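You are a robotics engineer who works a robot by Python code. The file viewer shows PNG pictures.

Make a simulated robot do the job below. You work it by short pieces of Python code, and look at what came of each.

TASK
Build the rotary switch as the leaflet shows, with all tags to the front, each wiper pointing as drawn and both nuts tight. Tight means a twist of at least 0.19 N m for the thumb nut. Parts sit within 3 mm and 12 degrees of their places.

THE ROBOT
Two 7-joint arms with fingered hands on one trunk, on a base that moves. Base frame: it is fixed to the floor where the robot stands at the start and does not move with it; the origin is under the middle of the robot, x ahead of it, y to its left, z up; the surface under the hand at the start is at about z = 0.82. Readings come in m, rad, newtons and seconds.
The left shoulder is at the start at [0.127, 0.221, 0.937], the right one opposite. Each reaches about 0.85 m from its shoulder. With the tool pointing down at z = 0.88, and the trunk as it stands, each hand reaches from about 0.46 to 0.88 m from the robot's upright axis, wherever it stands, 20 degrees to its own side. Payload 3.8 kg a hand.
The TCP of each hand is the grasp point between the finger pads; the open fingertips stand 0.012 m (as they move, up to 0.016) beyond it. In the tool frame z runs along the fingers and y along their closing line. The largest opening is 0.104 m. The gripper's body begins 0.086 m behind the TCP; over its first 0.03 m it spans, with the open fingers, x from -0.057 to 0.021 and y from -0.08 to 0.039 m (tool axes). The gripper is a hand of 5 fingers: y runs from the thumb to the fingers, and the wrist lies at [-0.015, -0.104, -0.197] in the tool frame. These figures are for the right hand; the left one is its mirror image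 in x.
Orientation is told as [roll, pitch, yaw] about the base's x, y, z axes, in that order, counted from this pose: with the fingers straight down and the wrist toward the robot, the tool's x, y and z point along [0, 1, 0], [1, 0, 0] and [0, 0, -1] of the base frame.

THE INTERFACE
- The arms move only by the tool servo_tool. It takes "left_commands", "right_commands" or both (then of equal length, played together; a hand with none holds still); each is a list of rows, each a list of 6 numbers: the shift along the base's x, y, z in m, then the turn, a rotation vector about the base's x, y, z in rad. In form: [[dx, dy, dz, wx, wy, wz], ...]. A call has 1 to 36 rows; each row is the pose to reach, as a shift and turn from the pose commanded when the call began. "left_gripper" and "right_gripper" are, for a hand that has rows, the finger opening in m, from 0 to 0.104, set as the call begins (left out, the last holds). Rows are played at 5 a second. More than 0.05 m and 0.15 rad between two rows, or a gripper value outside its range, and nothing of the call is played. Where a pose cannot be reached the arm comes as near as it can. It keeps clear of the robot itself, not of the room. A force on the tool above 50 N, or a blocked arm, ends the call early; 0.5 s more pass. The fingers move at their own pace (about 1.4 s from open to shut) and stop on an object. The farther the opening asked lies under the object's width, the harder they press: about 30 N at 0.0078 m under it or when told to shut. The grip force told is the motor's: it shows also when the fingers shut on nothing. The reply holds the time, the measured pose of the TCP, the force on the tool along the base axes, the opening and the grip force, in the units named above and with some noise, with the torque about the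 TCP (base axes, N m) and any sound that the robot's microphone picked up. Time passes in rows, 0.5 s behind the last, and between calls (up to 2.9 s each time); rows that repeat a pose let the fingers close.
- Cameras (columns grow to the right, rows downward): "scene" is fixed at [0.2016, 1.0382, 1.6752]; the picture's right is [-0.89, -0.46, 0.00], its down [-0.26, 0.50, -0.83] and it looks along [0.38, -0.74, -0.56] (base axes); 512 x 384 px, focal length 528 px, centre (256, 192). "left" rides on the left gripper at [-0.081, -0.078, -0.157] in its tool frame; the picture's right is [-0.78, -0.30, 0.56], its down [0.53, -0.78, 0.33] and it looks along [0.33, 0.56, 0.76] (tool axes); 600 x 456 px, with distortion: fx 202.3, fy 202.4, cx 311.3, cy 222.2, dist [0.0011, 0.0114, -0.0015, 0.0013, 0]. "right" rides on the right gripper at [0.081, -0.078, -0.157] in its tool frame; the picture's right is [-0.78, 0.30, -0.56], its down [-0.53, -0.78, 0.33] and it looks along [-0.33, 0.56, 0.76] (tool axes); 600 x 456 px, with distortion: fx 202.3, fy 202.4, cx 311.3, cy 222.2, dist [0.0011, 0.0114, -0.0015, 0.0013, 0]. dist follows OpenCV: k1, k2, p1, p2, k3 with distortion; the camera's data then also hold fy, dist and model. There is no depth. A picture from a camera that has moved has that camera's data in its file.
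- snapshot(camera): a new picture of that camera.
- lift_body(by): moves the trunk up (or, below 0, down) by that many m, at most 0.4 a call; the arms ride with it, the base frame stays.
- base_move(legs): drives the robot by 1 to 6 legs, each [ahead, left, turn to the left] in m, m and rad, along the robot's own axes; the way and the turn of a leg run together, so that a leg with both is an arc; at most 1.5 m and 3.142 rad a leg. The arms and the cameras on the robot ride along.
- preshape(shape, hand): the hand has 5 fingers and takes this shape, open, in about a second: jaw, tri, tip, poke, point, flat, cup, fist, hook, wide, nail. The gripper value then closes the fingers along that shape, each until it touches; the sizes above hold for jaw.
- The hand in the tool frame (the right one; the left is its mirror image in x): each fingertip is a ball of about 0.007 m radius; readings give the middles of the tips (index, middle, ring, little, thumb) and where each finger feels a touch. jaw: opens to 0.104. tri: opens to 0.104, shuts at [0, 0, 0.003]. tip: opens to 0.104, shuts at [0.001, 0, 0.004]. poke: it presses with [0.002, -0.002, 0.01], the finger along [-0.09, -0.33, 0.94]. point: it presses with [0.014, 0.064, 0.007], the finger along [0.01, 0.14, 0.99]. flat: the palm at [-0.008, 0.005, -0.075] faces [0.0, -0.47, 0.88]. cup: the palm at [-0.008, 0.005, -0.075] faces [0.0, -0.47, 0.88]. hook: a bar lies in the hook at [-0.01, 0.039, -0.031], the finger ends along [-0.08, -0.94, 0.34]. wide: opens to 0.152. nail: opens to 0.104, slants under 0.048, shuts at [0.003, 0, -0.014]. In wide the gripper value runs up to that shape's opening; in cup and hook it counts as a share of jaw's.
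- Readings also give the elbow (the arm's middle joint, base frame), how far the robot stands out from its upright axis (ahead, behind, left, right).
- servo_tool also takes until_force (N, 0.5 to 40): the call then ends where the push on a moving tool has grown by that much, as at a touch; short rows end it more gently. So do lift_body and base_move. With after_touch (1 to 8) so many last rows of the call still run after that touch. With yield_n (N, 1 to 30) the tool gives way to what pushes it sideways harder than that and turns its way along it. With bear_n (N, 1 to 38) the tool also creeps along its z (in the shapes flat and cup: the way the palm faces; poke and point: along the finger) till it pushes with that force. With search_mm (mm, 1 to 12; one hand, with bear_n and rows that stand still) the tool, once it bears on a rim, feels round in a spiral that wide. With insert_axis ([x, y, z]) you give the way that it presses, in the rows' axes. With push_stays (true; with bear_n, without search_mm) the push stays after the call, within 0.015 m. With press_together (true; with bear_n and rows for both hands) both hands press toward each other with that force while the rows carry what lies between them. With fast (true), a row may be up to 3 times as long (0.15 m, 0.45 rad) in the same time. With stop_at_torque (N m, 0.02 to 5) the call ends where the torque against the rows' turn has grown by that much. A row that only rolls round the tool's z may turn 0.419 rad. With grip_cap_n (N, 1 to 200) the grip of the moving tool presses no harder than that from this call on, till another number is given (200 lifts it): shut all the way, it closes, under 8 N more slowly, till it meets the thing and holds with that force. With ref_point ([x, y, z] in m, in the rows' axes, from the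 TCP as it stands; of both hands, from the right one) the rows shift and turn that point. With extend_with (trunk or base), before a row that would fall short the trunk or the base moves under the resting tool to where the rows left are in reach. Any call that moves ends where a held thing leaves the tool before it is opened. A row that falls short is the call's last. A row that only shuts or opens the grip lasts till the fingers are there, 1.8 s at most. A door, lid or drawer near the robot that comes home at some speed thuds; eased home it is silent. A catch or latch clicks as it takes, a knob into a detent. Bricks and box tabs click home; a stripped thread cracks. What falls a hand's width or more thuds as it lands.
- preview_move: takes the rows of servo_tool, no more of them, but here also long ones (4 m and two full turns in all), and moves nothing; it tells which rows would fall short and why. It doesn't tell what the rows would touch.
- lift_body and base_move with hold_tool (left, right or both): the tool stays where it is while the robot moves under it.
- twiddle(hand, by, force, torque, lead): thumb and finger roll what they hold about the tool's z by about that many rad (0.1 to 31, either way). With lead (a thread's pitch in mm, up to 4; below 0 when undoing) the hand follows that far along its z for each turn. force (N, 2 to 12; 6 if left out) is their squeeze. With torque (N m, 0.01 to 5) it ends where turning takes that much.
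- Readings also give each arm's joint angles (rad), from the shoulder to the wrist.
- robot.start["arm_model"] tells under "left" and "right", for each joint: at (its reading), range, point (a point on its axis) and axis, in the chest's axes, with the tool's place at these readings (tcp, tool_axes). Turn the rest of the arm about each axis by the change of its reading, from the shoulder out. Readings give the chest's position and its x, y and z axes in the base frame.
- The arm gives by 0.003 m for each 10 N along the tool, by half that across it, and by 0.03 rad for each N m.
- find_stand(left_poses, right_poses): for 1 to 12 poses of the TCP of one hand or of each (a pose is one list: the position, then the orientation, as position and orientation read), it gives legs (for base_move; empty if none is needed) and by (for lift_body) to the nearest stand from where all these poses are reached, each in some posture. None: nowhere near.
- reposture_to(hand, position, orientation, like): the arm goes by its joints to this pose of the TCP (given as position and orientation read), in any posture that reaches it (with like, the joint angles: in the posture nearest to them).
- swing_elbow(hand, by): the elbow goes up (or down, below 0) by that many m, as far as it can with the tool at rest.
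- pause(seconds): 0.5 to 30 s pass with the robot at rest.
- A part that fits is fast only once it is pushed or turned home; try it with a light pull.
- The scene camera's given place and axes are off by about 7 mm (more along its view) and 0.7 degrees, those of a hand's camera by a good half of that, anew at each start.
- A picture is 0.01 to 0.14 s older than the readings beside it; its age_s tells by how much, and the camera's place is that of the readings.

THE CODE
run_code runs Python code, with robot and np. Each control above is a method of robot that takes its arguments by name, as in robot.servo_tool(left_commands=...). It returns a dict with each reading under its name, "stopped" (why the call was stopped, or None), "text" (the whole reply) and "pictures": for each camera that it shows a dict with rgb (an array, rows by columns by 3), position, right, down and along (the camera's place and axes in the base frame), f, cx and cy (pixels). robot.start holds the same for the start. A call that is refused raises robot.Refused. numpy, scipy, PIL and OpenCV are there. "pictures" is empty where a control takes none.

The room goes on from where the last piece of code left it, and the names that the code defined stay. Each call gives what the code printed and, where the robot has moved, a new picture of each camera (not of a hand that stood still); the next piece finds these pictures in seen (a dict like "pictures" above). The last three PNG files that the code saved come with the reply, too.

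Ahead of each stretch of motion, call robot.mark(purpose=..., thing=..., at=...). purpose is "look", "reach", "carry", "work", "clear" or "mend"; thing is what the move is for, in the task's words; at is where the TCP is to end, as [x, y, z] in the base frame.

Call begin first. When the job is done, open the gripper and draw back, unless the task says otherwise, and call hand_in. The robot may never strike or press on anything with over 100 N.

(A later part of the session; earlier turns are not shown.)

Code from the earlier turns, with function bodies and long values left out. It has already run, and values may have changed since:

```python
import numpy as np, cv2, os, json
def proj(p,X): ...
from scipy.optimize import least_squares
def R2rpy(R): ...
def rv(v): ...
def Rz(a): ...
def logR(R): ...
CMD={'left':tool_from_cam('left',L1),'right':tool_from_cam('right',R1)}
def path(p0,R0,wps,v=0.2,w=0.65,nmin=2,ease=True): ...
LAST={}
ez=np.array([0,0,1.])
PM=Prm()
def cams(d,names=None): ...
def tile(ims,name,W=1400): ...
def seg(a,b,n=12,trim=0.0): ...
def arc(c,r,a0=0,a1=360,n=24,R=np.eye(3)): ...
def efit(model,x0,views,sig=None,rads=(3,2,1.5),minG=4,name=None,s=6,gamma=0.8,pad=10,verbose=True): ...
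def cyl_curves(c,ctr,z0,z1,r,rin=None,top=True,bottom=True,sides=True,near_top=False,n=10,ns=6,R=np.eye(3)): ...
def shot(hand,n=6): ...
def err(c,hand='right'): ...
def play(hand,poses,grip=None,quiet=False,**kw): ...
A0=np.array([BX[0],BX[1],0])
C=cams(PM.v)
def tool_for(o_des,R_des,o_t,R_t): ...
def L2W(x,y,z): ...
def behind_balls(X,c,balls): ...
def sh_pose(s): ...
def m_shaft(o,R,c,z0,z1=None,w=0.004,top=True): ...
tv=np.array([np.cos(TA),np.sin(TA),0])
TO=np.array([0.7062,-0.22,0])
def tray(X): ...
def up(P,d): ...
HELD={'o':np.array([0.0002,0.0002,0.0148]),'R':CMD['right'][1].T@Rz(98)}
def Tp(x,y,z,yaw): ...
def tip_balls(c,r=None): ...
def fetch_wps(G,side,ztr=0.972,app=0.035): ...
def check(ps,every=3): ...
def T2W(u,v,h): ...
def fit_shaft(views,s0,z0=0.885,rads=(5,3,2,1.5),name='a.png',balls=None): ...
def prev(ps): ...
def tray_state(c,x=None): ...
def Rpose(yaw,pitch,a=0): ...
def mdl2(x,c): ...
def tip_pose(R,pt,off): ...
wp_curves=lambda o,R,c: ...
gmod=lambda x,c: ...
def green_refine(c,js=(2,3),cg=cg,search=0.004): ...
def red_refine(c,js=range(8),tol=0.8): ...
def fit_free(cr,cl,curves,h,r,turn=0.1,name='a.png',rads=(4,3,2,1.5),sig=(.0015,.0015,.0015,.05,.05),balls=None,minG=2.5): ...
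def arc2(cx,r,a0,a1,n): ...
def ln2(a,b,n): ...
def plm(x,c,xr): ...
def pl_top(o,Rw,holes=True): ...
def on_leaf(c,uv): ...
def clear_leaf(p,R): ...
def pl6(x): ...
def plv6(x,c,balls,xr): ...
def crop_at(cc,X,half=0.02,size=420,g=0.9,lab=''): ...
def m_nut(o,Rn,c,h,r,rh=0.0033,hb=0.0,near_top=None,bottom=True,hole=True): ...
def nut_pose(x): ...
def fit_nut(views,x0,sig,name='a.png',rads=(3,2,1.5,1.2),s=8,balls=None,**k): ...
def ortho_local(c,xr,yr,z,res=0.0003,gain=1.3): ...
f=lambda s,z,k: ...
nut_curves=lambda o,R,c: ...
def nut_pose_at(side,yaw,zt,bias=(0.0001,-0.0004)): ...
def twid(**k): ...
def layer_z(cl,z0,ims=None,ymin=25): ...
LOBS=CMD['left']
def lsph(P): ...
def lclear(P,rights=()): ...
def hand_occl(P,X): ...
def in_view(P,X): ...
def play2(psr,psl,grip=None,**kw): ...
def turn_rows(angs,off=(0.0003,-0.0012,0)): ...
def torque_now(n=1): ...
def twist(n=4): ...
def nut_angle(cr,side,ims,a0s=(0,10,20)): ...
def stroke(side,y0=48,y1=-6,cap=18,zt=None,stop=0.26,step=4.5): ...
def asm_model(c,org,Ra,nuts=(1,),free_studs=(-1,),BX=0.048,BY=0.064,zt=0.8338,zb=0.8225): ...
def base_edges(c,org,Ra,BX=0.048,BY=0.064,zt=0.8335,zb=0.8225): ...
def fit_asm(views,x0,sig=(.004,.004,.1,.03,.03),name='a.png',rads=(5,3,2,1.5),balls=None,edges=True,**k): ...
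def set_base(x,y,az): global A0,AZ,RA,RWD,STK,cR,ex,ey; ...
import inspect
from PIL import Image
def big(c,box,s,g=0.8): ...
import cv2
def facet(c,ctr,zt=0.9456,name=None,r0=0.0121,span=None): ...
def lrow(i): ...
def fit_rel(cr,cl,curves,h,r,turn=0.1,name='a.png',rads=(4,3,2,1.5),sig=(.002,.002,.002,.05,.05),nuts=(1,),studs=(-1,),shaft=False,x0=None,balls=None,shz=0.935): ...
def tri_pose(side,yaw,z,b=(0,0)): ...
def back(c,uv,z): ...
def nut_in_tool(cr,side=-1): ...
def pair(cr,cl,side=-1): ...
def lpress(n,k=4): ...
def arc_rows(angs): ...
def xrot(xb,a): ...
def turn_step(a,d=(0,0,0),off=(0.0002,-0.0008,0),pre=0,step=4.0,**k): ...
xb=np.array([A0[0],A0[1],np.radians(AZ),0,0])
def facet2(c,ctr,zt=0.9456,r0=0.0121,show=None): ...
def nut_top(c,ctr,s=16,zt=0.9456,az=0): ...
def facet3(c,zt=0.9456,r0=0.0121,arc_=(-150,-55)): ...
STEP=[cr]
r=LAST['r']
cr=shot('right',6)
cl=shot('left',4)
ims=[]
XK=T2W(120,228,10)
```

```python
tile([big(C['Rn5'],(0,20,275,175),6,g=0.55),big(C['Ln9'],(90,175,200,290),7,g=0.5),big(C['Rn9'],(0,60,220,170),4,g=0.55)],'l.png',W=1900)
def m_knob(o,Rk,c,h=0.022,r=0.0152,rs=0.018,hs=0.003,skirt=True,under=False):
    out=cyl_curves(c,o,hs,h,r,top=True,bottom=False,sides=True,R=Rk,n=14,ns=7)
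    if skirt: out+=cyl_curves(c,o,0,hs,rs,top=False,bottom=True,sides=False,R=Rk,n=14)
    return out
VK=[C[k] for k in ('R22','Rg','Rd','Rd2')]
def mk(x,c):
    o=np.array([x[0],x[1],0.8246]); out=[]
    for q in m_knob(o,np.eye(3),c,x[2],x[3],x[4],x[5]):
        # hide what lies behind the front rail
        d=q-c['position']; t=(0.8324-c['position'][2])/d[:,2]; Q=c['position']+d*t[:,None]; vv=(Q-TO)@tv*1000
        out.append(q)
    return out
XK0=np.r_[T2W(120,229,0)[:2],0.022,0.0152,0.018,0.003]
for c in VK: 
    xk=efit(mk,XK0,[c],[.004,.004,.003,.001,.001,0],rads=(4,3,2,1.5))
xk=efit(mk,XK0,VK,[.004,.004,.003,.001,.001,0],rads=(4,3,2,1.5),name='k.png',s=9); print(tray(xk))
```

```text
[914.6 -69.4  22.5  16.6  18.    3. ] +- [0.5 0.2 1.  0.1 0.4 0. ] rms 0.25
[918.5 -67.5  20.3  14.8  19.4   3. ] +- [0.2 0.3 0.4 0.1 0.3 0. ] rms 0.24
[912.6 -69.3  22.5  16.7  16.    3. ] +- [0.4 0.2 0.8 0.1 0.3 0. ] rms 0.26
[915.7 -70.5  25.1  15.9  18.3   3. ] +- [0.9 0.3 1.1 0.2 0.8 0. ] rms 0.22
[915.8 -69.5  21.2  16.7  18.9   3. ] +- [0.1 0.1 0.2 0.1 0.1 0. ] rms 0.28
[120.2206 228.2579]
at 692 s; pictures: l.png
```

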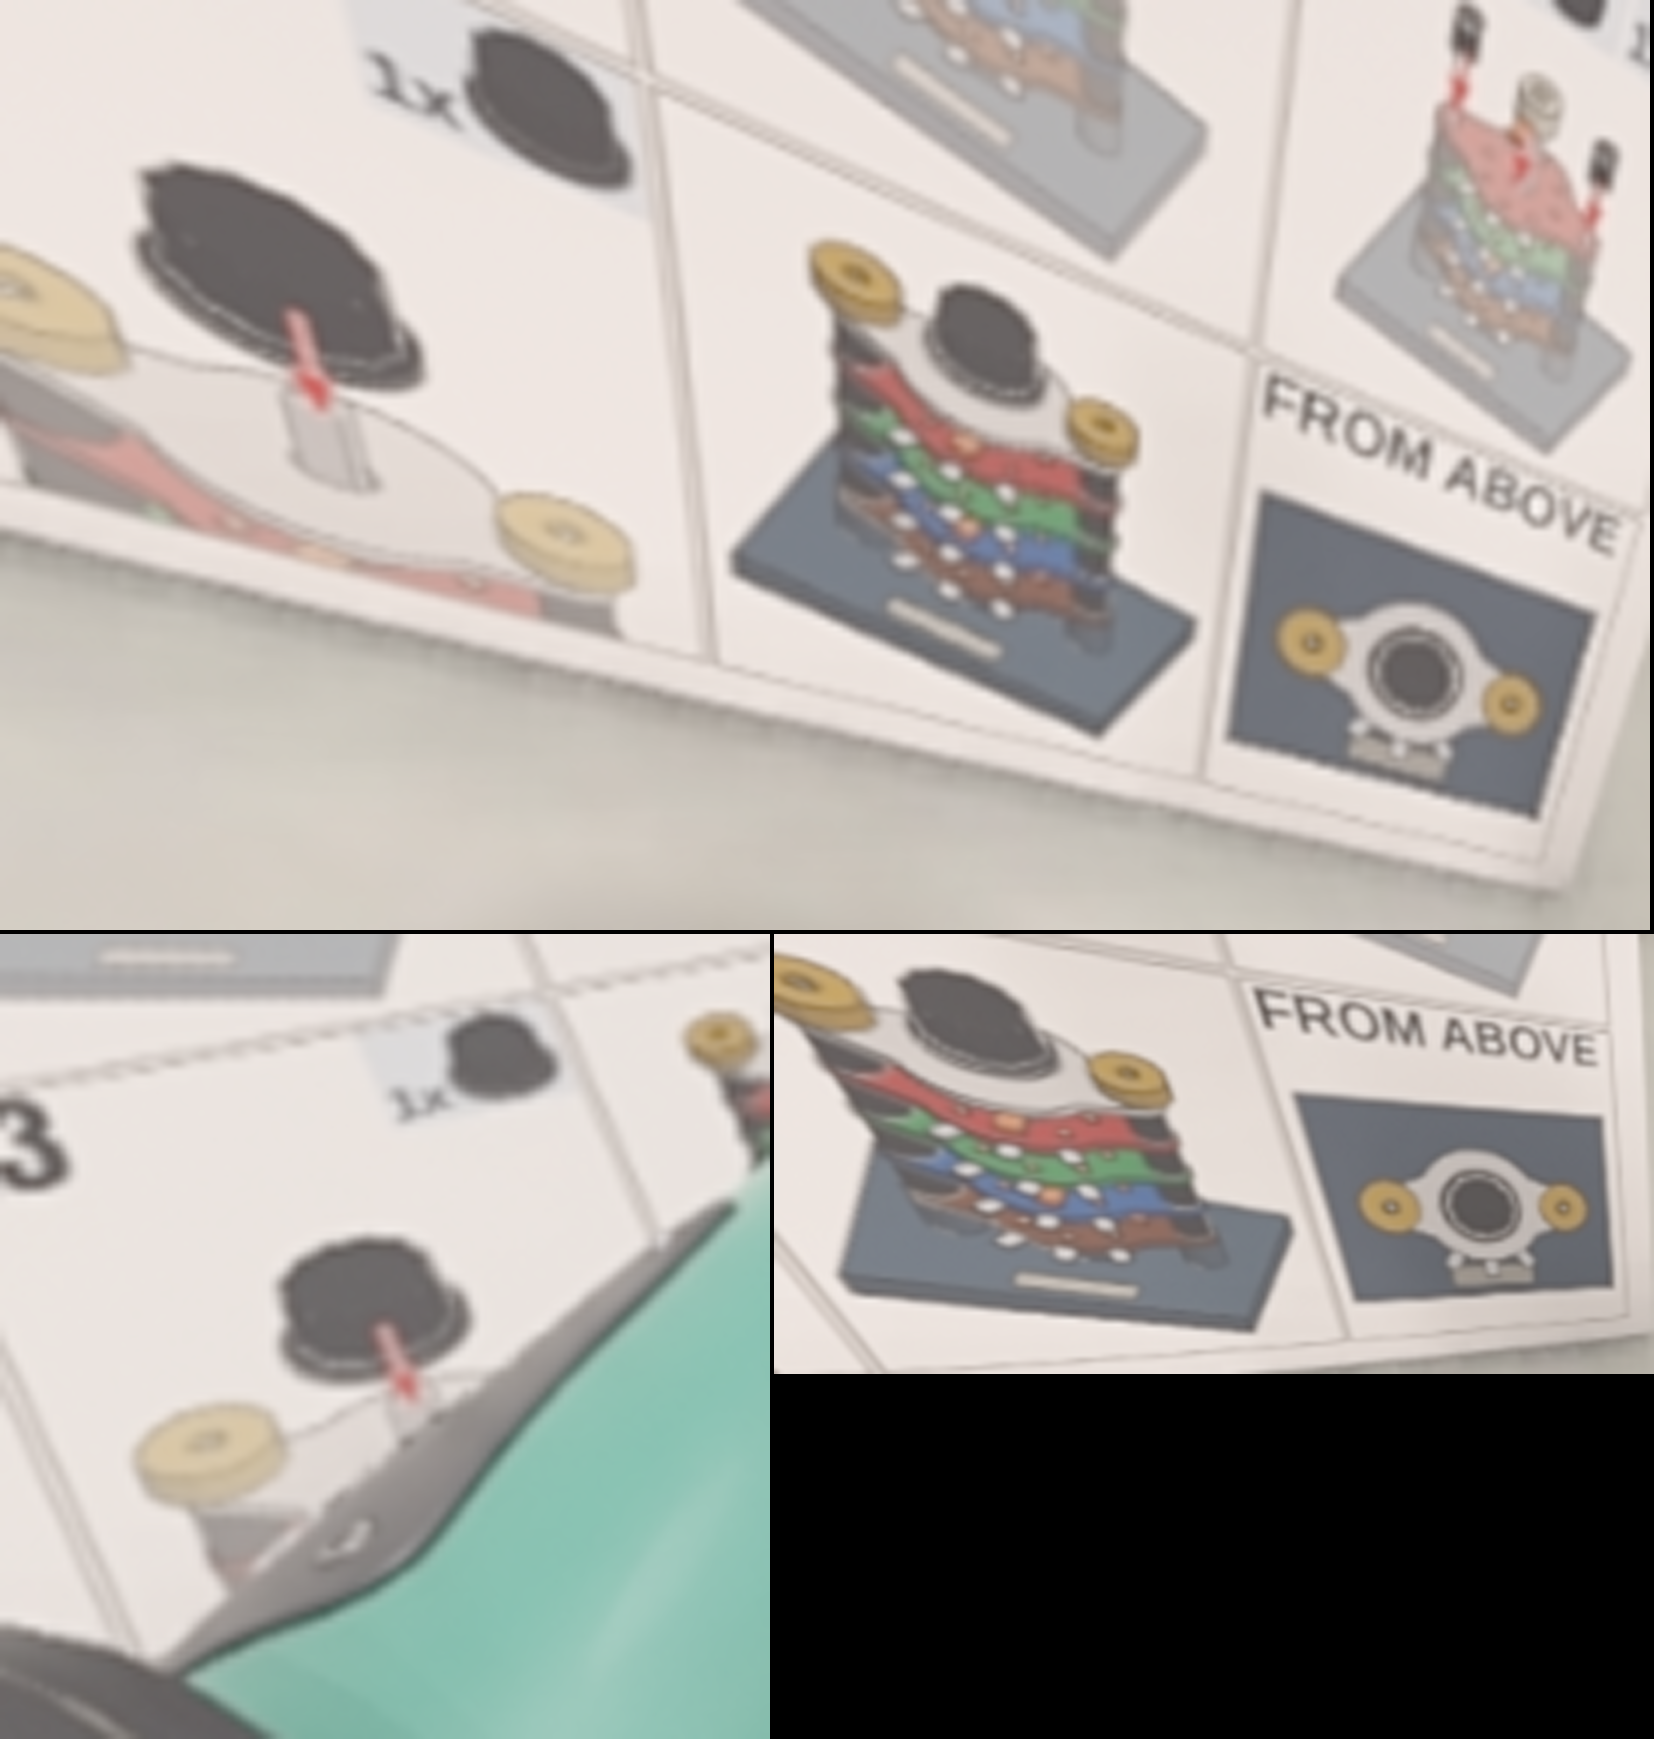

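```python
def m_knob(o,Rk,c,h=0.0215,r=0.0152,rb=0.016,rs=0.019,hs=0.003,skirt=True,sides=True):
    v=Rk.T@(c['position']-o); az=np.degrees(np.arctan2(v[1],v[0])); out=[]; a=Rk[:,2]
    hh=np.degrees(np.arccos(min(r/np.hypot(v[0],v[1]),0.5)))
    out.append(arc(o+h*a,r,az+hh+8,az+360-hh-8,16,Rk) if v[2]>h else arc(o+h*a,r,az-hh+8,az+hh-8,12,Rk))
    if sides:
        for sg in (1,-1):
            e=Rk@np.array([np.cos(np.radians(az+sg*hh)),np.sin(np.radians(az+sg*hh)),0]); el=np.arctan2(abs(v[2]),np.hypot(v[0],v[1]))
            z0=hs+0.001+0.009*np.tan(min(el,1.0)); f=(z0-hs)/(h-hs)
            out.append(seg(o+z0*a+e*(rb+(r-rb)*f),o+h*a+e*r,6,0.1))
    if skirt: out.append(arc(o,rs,az-hh-10,az+hh+10,18,Rk) if v[2]>0 else arc(o,rs,az+hh,az+360-hh,18,Rk))
    return out
def mk(x,c):
    o=np.array([x[0],x[1],0.8246]); A=m_knob(o,np.eye(3),c,*x[2:6]); B=m_knob(np.r_[xk[:2],0.8246],np.eye(3),c); out=[]
    for q,q0 in zip(A,B):
        d=q0-c['position']; t=(0.8324-c['position'][2])/d[:,2]; Q=c['position']+d*t[:,None]; m=((Q-TO)@tv*1000>214.5)
        if m.sum()>=2: out.append(q[m])
    return out
xk=efit(mk,np.r_[xk[:2],0.0215,0.0152,0.016,0.019],VK,[.004,.004,.003,.001,.001,.001],rads=(3,2,1.5),name=(ims:=[]),s=8); print(tray(xk))
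for c in VK:
    g=np.arange(-0.02,0.02,0.00009); W=np.r_[xk[:2],0.8246+xk[2]]-g[:,None,None]*np.array([1.,0,0])-g[None,:,None]*np.array([0,1.,0]); u=proj(c,W).astype(np.float32)
    I=cv2.remap(c['f32'],u[...,0],u[...,1],cv2.INTER_CUBIC); ims.append(Image.fromarray((np.clip(I/255,0,1)**0.5*255).astype(np.uint8)))
tile(ims,'k.png',W=1800)
```

```text
[918.  -68.2  20.9  14.6  15.3  18.6] +- [0.1 0.1 0.2 0.1 0.4 0.1] rms 0.25
[121.2707 230.6811]
at 692 s; pictures: k.png
```

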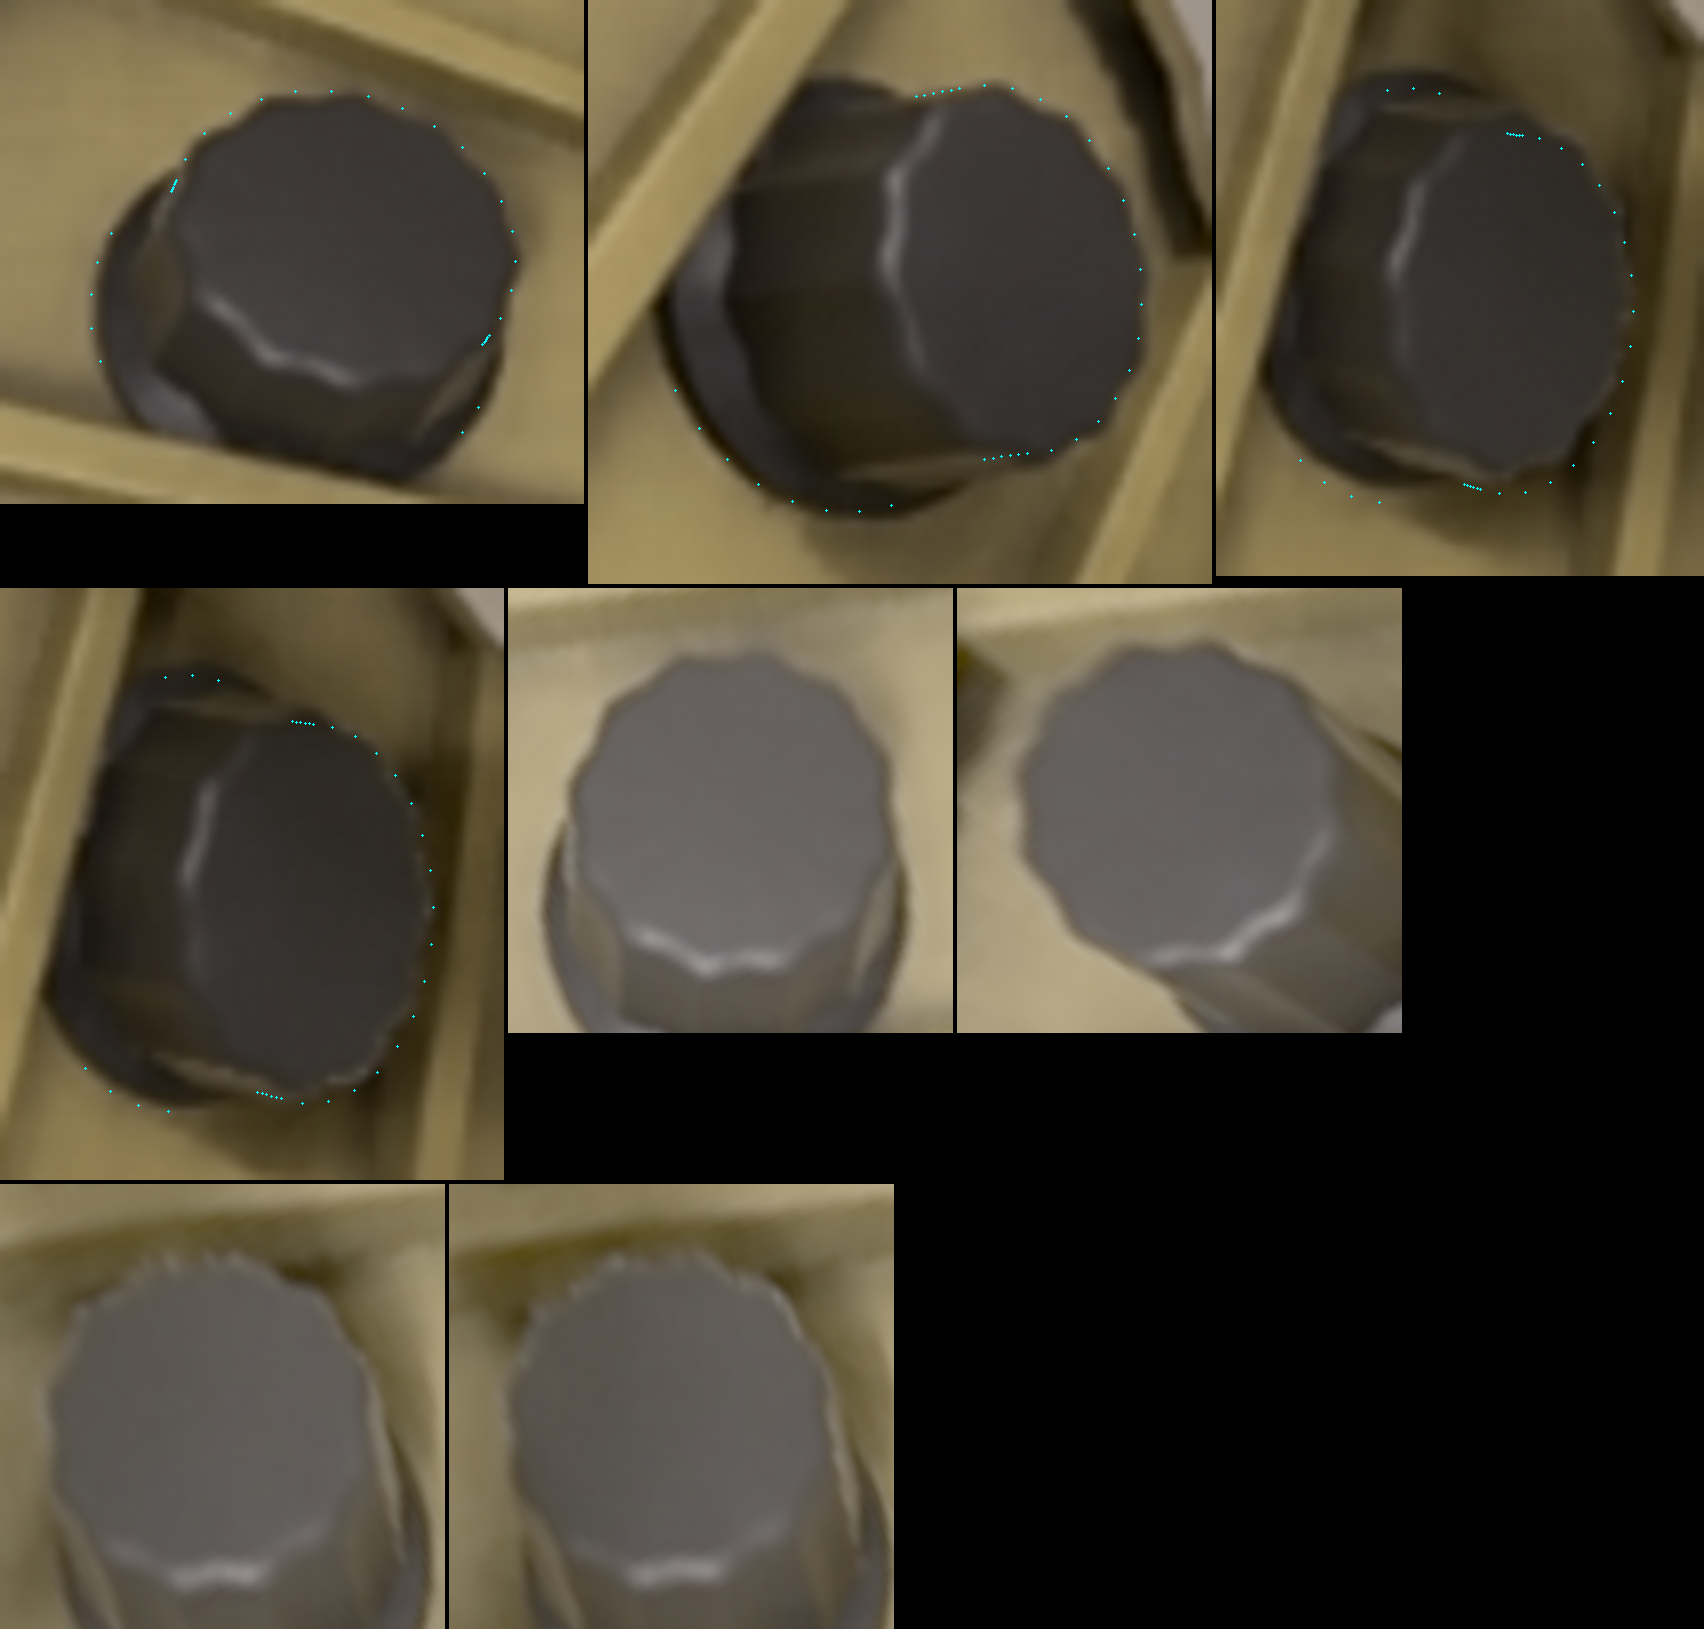

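```python
XK=np.r_[0.9175,-0.0686]
def knob_pose(xy,yaw,h=0.0152,zb=0.8246):
    R=Rpose(yaw,0); p=np.r_[xy,zb+h]-R@np.array([-0.0002,0.0,0.0036]); return p,R
for yaw in (98,90,82):
    G=knob_pose(XK,yaw); wps=fetch_wps(G,-1,app=0.03)[:-1]; P=CMD['right']
    psr=[P]*3+path(*P,wps,v=0.2,w=0.68); print(yaw,len(psr),'leaf',min(clear_leaf(*q) for q in psr),lclear(CMD['left'],psr[:20])); check(psr)
print(cl['position'],proj(cl,L2W(0,0,0.985)),proj(cl,L2W(0,0,1.0)),LOBS[0],np.degrees(R2rpy(LOBS[1])))
```

```text
98 25 leaf 0.071 (np.float64(0.014), np.float64(0.009), np.float64(0.093))
rows 25 min clear 0.081 min margin 0.00 max err 0.0111 end q [ 2.21  0.31 -1.4   0.33  2.07 -1.73 -1.37] elbow [ 0.62 -0.21  0.99]
right hand would fall short: row 25 (row 25: the arm is stretched; short by 0.013 m and 0.035 rad; no clear posture reaches the last pose from here; it does with the base 0.1 m ahead and 0.0 to the left; it does with the tool turned by [0.419, -0.314, 0.0] rad about the base axes; with extend_with t
90 25 leaf 0.07 (np.float64(0.014), np.float64(0.009), np.float64(0.093))
rows 25 min clear 0.081 min margin 0.00 max err 0.0001 end q [ 2.21  0.35 -1.42  0.41  2.07 -1.64 -1.23] elbow [ 0.62 -0.22  0.99]
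every row is in reach
82 24 leaf 0.07 (np.float64(0.014), np.float64(0.009), np.float64(0.093))
rows 24 min clear 0.081 min margin 0.00 max err 0.0001 end q [ 2.2   0.49 -1.44  0.67  2.06 -1.5  -1.01] elbow [ 0.61 -0.26  0.99]
every row is in reach
[0.5157 0.2905 0.9515] [392.8735  60.1393] [395.5834  26.4264] [0.685 0.318 0.895] [-16. -39.  -6.]
at 692 s; pictures: scene
```

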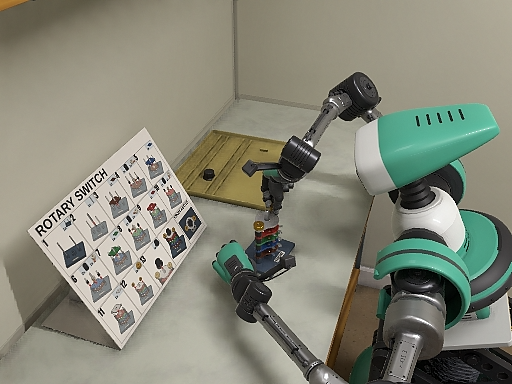

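```python
G=knob_pose(XK,79); wps=fetch_wps(G,-1,app=0.026)[:-1]; P=CMD['right']
psr=[P]*3+path(*P,wps,v=0.2,w=0.68); check(psr); print(prev(psr[:-1][::2]+[G]))
PL=CMD['left']
psl=[(PL[0]+np.array([0,0,0.014])*np.clip((i-2)/5,0,1),PL[1]) for i in range(len(psr))]
robot.mark(purpose='reach',thing='knob',at=[float(v) for v in G[0]])
r=play2(psr,psl,grip=0.038)
print(r['left_position'],r.get('left_touch'))
cr=shot('right',8); cl=shot('left',8); err(cr); C['Rk1']=cr; C['Lk1']=cl; CMD['left']=(cl['tool'][0].copy(),cl['tool'][1].copy())
def fit_knob(c,xy,balls=None,name='k.png',rads=(4,3,2,1.5),sig=(.004,.004,0,0,0,0)):
    def md(x,c):
        A=m_knob(np.array([x[0],x[1],0.8246]),np.eye(3),c,*x[2:6]); B=m_knob(np.r_[xy,0.8246],np.eye(3),c); out=[]
        for q,q0 in zip(A,B):
            d=q0-c['position']; t=(0.8324-c['position'][2])/d[:,2]; Q=c['position']+d*t[:,None]; vv=(Q-TO)@tv*1000; m=((vv>214.5)&(vv<258))|(q0[:,2]>0.8324)
            if balls is not None: m&=~behind_balls(q0,c,[(b,rr) for b,rr in balls if np.linalg.norm(b-c['position'])<np.linalg.norm(q0.mean(0)-c['position'])+0.01])
            if m.sum()>=2: out.append(q[m])
        return out
    return efit(md,np.r_[xy,0.021,0.0147,0.0153,0.0186],[c],sig,rads=rads,name=name,s=12)
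xk=fit_knob(cr,XK,tip_balls(cr)); print(tray(xk))
```

```text
rows 23 min clear 0.080 min margin 0.00 max err 0.0001 end q [ 2.19  0.53 -1.45  0.75  2.05 -1.45 -0.93] elbow [ 0.61 -0.27  0.98]
every row is in reach
every row is in reach
t 698.2 p [918.9 -65.5 864.6] cmd [917.3 -68.6 869.4] F [-0.1, 0.0, 0.4] T [-0.01, -0.02, 0.01] w 0.0399 g 0.0 elb [ 0.61 -0.27  0.97]
    idx [ 8.4 24.9  3.6] thumb [ -0.1 -26.4   3.3] touch None
   left F [-0.3, 0.8, 0.6] None
[0.6519, 0.2142, 0.8472] None
pose err mm [ 1.2  4.2 -3.5] deg [0.3  0.22 0.38]
[915.7 -67.   21.   14.7  15.3  18.6] +- [0.2 0.1 0.  0.  0.  0. ] rms 0.3
[122.7828 228.5885]
at 698 s; pictures: scene, right, left, k.png
```

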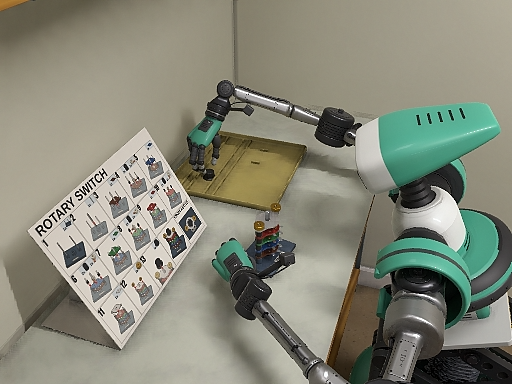

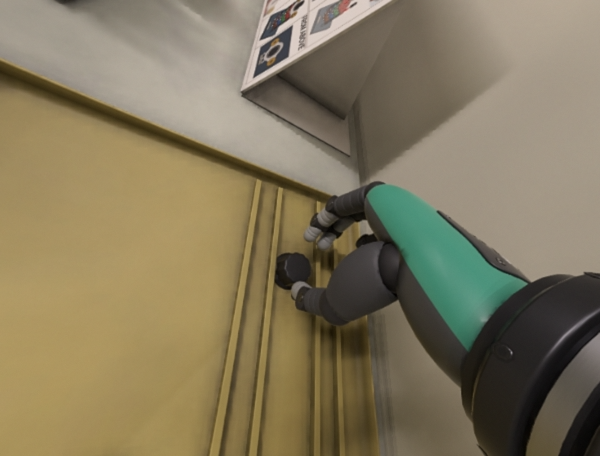

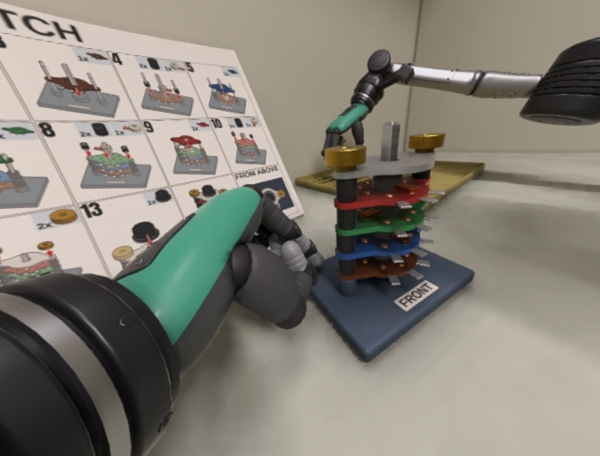

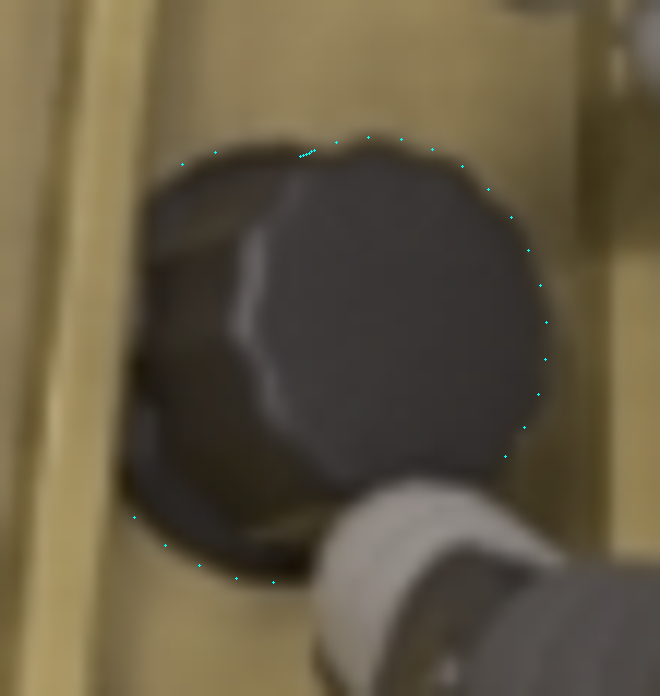

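```python
CMD['right']=(CMD['right'][0]+np.array([0.0003,0.0012,-0.0011]),CMD['right'][1])
LB=np.array([0.0009,0.003,-0.0024])
XK=np.array([0.9162,-0.0672]); G=knob_pose(XK,79); G=(G[0]-LB*0.9,G[1]); P=CMD['right']
ps=[(G[0]+(P[0]-G[0])*[a,a,0]+[0,0,dz],G[1]) for a,dz in ((0.4,0.022),(0.05,0.017),(0,0.011),(0,0.005),(0,0.0015),(0,0))]
r=play('right',ps)
cr=shot('right',8); err(cr); C['Rk2']=cr
xk=fit_knob(cr,XK,tip_balls(cr)); tray_state(cr,xk)
p,R=cr['tool']; print('in tool',(R.T@(np.r_[xk[:2],0.8246]-p)*1000).round(1))
```

```text
t 700.5 p [915.7 -69.6 845.8] cmd [915.2 -69.9 845.6] F [0.1, 0.0, -0.9] T [0.01, 0.03, -0.01] w 0.0399 g 0.1 elb [ 0.61 -0.28  0.96]
    idx [ 8.4 24.9  3.6] thumb [ -0.1 -26.4   3.3] touch None
pose err mm [0.8 0.9 1.4] deg [ 0.19 -0.    0.26]
[917.3 -66.7  21.   14.7  15.3  18.6] +- [0.2 0.2 0.  0.  0.  0. ] rms 0.21
idx [147.1 228.6] h 19.1; thumb [ 95.7 220.3] h 19.2; part [122.9 230.1]
in tool [-0.8  2.4 22.4]
at 700 s; pictures: scene, right, k.png
```

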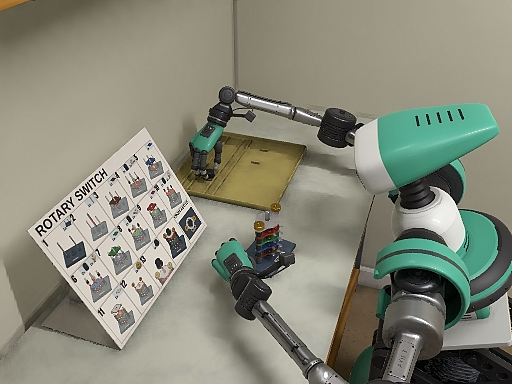

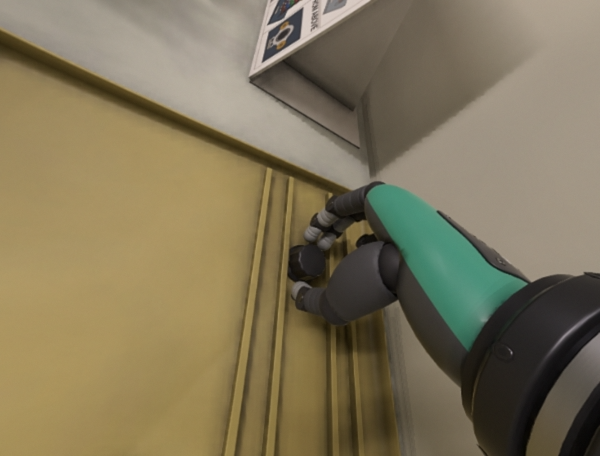

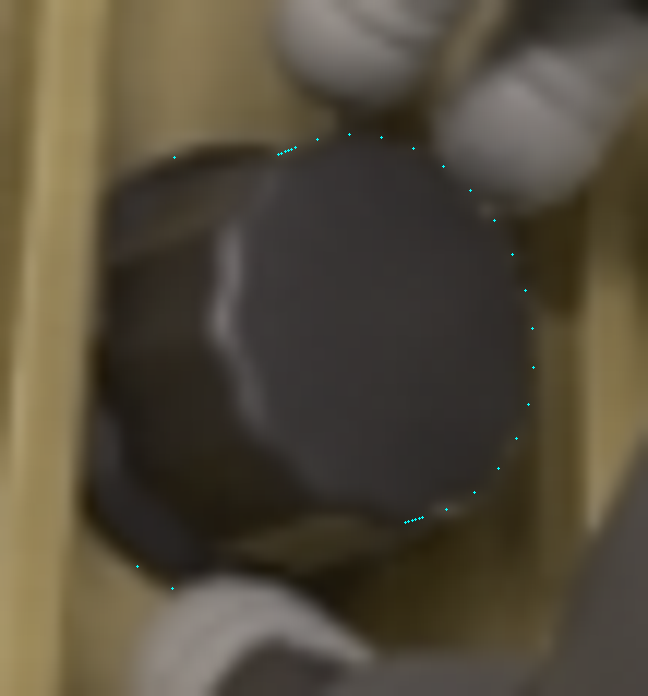

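```python
P=CMD['right']; d=P[1]@np.array([-0.0006,0.0015,0.0042]); Q=(P[0]+d,P[1])
r=play('right',[(P[0]+d*0.6,P[1]),Q,Q,Q,Q,Q],grip=0.0,grip_cap_n=7.5); print(r['right_fingertips'])
cr=shot('right',8); err(cr); C['Rk3']=cr
xk=fit_knob(cr,xk[:2],tip_balls(cr),rads=(3,2,1.5)); tray_state(cr,xk)
p,R=cr['tool']; HELD['o']=R.T@(np.r_[xk[:2],0.8246]-p); HELD['R']=CMD['right'][1].T@Rz(79); print('in tool',(HELD['o']*1000).round(1))
```

```text
t 702.1 p [913.6 -68.9 841.1] cmd [916.1 -68.5 841.4] F [0.22, 0.19, 0.58] T [-0.01, 0.03, 0.0] w 0.0254 g 5.3 elb [ 0.61 -0.28  0.96]
    idx [ 9.1 17.6  3.5] thumb [  0.1 -23.4   3. ] touch [[0.0055, 0.0127, 0.0039], [-0.0062, 0.0141, 0.0039], None, None, [0.0, -0.0166, 0.0032]]
[[0.0091, 0.0176, 0.0035], [-0.0094, 0.0191, 0.0039], [-0.0252, -0.0071, -0.0601], [-0.0365, -0.0083, -0.0659], [0.0001, -0.0234, 0.003]]
pose err mm [-0.6 -1.   1. ] deg [0.12 0.12 0.2 ]
[915.9 -69.9  21.   14.7  15.3  18.6] +- [0.2 0.2 0.  0.  0.  0. ] rms 0.26
idx [139.9 225. ] h 14.5; thumb [ 98.2 220.3] h 14.9; part [119.8 228.4]
in tool [-0.6 -0.3 17.7]
at 702 s; pictures: scene, right, k.png
```

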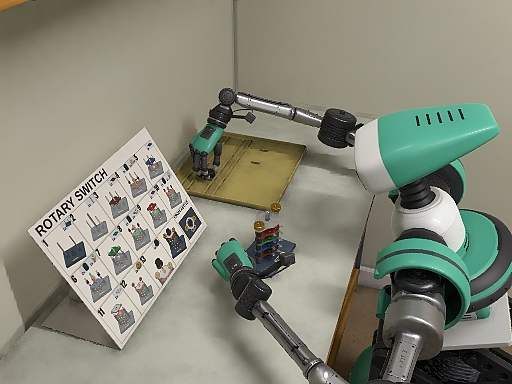

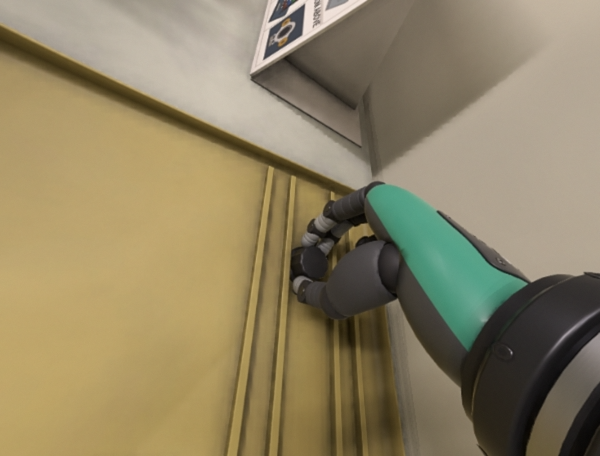

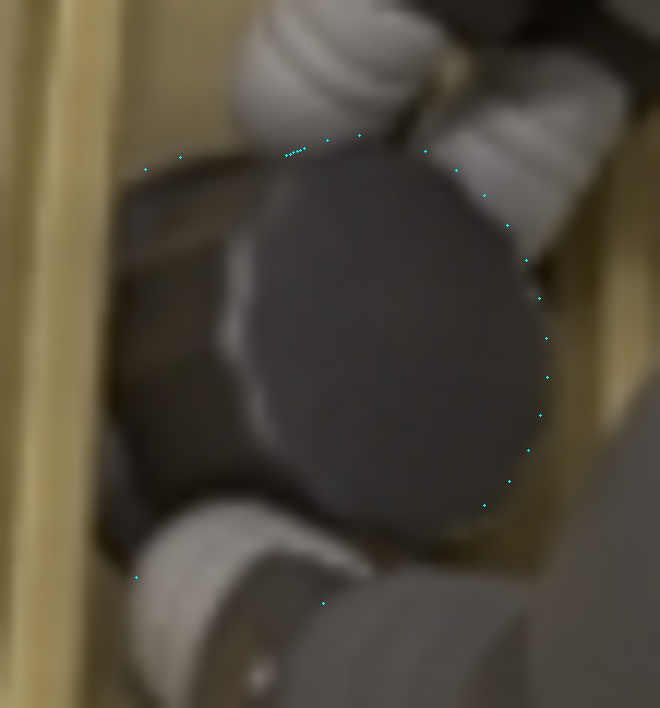

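```python
HELD['o']=np.array([-0.0004,-0.0012,0.0177])
azc=np.arctan2(*(cl['position']-A0)[1::-1]); dcam=np.array([np.cos(azc),np.sin(azc),0]); print(np.degrees(azc))
Rt=rv(np.radians(30)*np.cross(-ez,dcam))@Rz(45); print(-Rt[:,2])
P1=tool_for(L2W(0,0,0.984),Rt,HELD['o'],HELD['R']); P=CMD['right']; w=logR(P1[1]@P[1].T)
f=lambda s,z,k:(np.r_[(P[0]+(P1[0]-P[0])*s)[:2],z],rv(w*k)@P[1])
wps=[up(P,0.008),up(P,0.028),f(0.22,0.93,0.15),f(0.62,0.995,0.65),P1]
ps=path(*P,wps,v=0.2,w=0.65); check(ps); print('leaf',min(clear_leaf(*q) for q in ps),lclear(CMD['left'],ps[-8:]),P1[0])
for q in ps: print((q[0]+q[1]@HELD['o']).round(3),clear_leaf(*q),end='; ')
```

```text
127.5462265229042
[-0.3047  0.3964 -0.866 ]
rows 13 min clear 0.075 min margin 0.49 max err 0.0001 end q [ 2.48  0.65 -1.4   1.88  1.91 -1.02  0.94] elbow [ 0.57 -0.31  1.05]
every row is in reach
leaf 0.068 (np.float64(0.016), np.float64(0.014), np.float64(0.079)) [0.6213 0.1579 0.9996]
[ 0.916 -0.07   0.838] 0.148; [ 0.914 -0.068  0.863] 0.142; [ 0.889 -0.049  0.888] 0.117; [ 0.857 -0.024  0.908] 0.09; [ 0.829 -0.003  0.928] 0.074; [0.8   0.02  0.948] 0.069; [0.77  0.043 0.965] 0.068; [0.74  0.066 0.976] 0.08; [0.71 0.09 0.98] 0.095; [0.679 0.114 0.982] 0.115; [0.647 0.139 0.983] 0.14; [0.625 0.156 0.984] 0.159; [0.615 0.164 0.984] 0.168;
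at 702 s; pictures: scene
```

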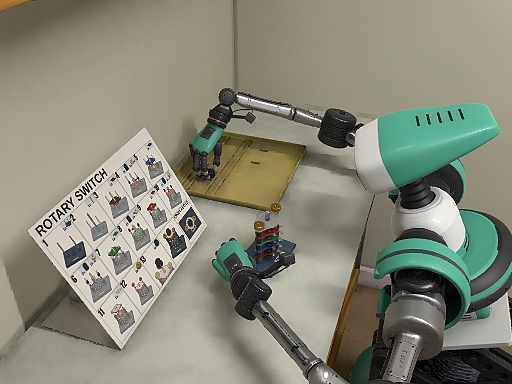

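```python
ps=[up(P,0.004)]+path(*up(P,0.004),[up(P,0.028),f(0.22,0.93,0.15),f(0.62,0.995,0.65),P1],v=0.18,w=0.6)
robot.mark(purpose='carry',thing='knob',at=[float(v) for v in Tp(0,0,0.942,45)[0]])
r=play('right',ps)
cr=shot('right',8); cl=shot('left',30); err(cr); C['Rk4']=cr; C['Lk4']=cl
p,R=cr['tool']; o=p+R@HELD['o']; b=proj(cl,o).astype(int); print(b)
box=(b[0]-45,max(b[1]-45,0),b[0]+45,b[1]+40)
a=cl['f32'][box[1]:box[3],box[0]:box[2]]; print(np.percentile(a.mean(2),[1,5,20,50]))
I=cv2.resize(np.clip(a/70,0,1)**0.7*255,None,fx=11,fy=11,interpolation=cv2.INTER_CUBIC)
tile([big(cl,box,11,g=0.6),Image.fromarray(np.clip(I,0,255).astype(np.uint8))],'v.png',W=2000)
```

```text
t 705.6 p [ 620.3  156.  1000.4] cmd [621.3 157.9 999.6] F [-0.2, 0.7, -0.5] T [0.01, -0.03, 0.0] w 0.0242 g 7.7 elb [ 0.57 -0.31  1.05]
    idx [ 8.8 17.8  4.1] thumb [  0.3 -22.5   2.5] touch [[0.0065, 0.0132, 0.0035], [-0.007, 0.0141, 0.0038], None, None, [0.0, -0.0162, 0.0035]]
pose err mm [ 1.4 -0.7  3. ] deg [-0.19 -0.22  0.43]
[393  68]
[ 1.9642 25.2706 28.8444 62.6556]
at 706 s; pictures: scene, right, v.png
```

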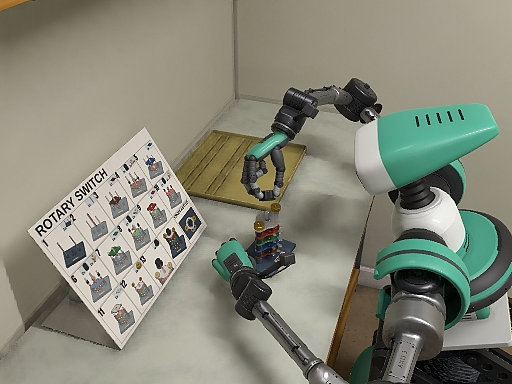

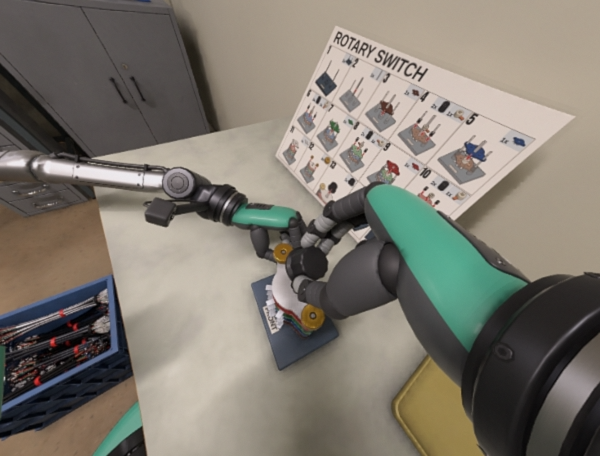

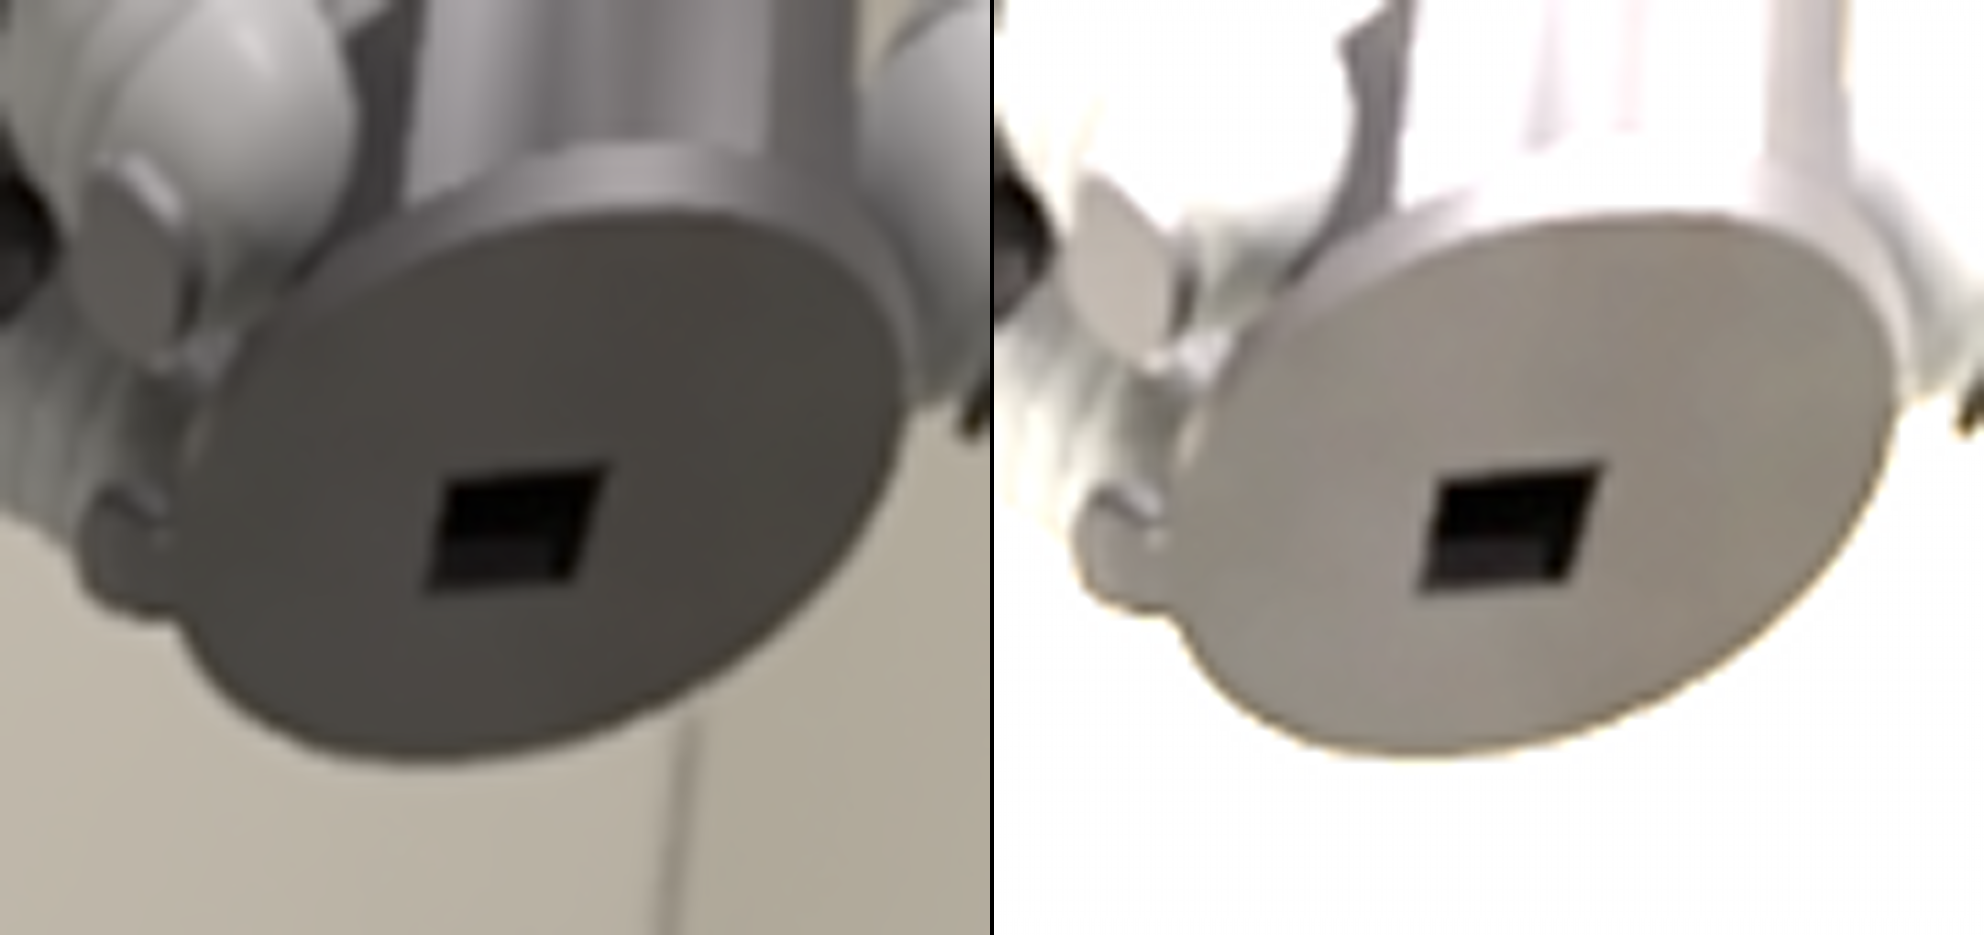

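```python
p,R=cr['tool']; o0=p+R@HELD['o']; R0k=R@HELD['R']
def kpose(x): return o0+x[:3],R0k@rv([x[3],x[4],0])@rv([0,0,x[5]])
def sq(o,Rk,a,n=6):
    V=np.array([[1,1],[-1,1],[-1,-1],[1,-1],[1,1]])*a/2
    return [seg(o+Rk@np.r_[V[i],0],o+Rk@np.r_[V[i+1],0],n,0.18) for i in range(4)]
cor=np.array([(445,480),(612,462),(577,581),(423,597)])/11+np.array(box[:2])-0.5
ell=np.array([(650,207),(800,235),(902,380),(840,560),(690,700),(450,768),(270,728),(205,420),(330,290),(480,228)])/11+np.array(box[:2])-0.5
def onplane(uvs,o,Rk):
    return np.array([least_squares(lambda q:proj(cl,o+Rk@np.r_[q,0])-u,[0.,0.],x_scale=.01).x for u in uvs])
q=onplane(cor,o0,R0k); print((q*1000).round(1)); e=np.roll(q,-1,0)-q; print(np.degrees(np.arctan2(e[:,1],e[:,0]))%90,np.linalg.norm(e,axis=1)*1000)
x0=np.r_[R0k@np.r_[q.mean(0),0],0,0,np.radians(np.mean(np.degrees(np.arctan2(e[:,1],e[:,0]))%90)),0.008,0.0186]
def md(x,c):
    o,Rk=kpose(x); ob=kpose(np.r_[x[:5],0])[1]
    return sq(o,Rk,x[6])+[arc(o,x[7],-40,15,8,ob),arc(o,x[7],30,150,14,ob),arc(o,x[7],215,300,12,ob)]
xh=efit(md,x0,[cl],[.002,.002,.002,.03,.03,.2,.001,.0003],rads=(3,2,1.5,1.2),minG=2,name='k.png',s=14,gamma=0.5)
print('hole deg',np.degrees(xh[3:6]).round(1))
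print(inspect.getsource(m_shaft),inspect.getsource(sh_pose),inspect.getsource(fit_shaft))
```

```text
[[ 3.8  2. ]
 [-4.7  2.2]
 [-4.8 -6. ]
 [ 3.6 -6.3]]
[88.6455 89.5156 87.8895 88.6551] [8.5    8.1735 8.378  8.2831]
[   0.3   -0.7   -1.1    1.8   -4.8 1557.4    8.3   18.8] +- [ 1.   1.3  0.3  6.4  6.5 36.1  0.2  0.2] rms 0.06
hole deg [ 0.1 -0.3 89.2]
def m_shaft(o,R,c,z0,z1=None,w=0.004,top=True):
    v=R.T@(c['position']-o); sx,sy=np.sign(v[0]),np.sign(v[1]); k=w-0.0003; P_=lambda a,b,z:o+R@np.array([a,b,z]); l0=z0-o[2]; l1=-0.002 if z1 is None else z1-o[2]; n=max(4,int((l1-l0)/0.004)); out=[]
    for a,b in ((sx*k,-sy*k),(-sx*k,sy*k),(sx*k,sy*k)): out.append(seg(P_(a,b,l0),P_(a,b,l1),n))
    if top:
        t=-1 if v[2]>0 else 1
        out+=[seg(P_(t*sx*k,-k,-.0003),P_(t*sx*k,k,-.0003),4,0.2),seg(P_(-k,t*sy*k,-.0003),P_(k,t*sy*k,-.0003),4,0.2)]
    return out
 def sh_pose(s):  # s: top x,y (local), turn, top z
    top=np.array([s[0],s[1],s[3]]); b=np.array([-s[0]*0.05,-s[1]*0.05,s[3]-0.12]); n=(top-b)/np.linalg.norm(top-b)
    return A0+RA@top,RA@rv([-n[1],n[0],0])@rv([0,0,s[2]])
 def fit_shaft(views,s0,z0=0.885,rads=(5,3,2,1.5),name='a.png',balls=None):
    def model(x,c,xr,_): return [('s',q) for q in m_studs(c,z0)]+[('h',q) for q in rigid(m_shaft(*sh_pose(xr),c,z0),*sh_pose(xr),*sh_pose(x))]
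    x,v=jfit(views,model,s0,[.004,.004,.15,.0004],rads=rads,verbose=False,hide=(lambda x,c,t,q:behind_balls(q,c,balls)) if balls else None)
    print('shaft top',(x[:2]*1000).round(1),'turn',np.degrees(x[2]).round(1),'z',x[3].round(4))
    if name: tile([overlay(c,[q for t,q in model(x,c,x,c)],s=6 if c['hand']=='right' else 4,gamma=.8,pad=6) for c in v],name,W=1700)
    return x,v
at 706 s; pictures: k.png
```

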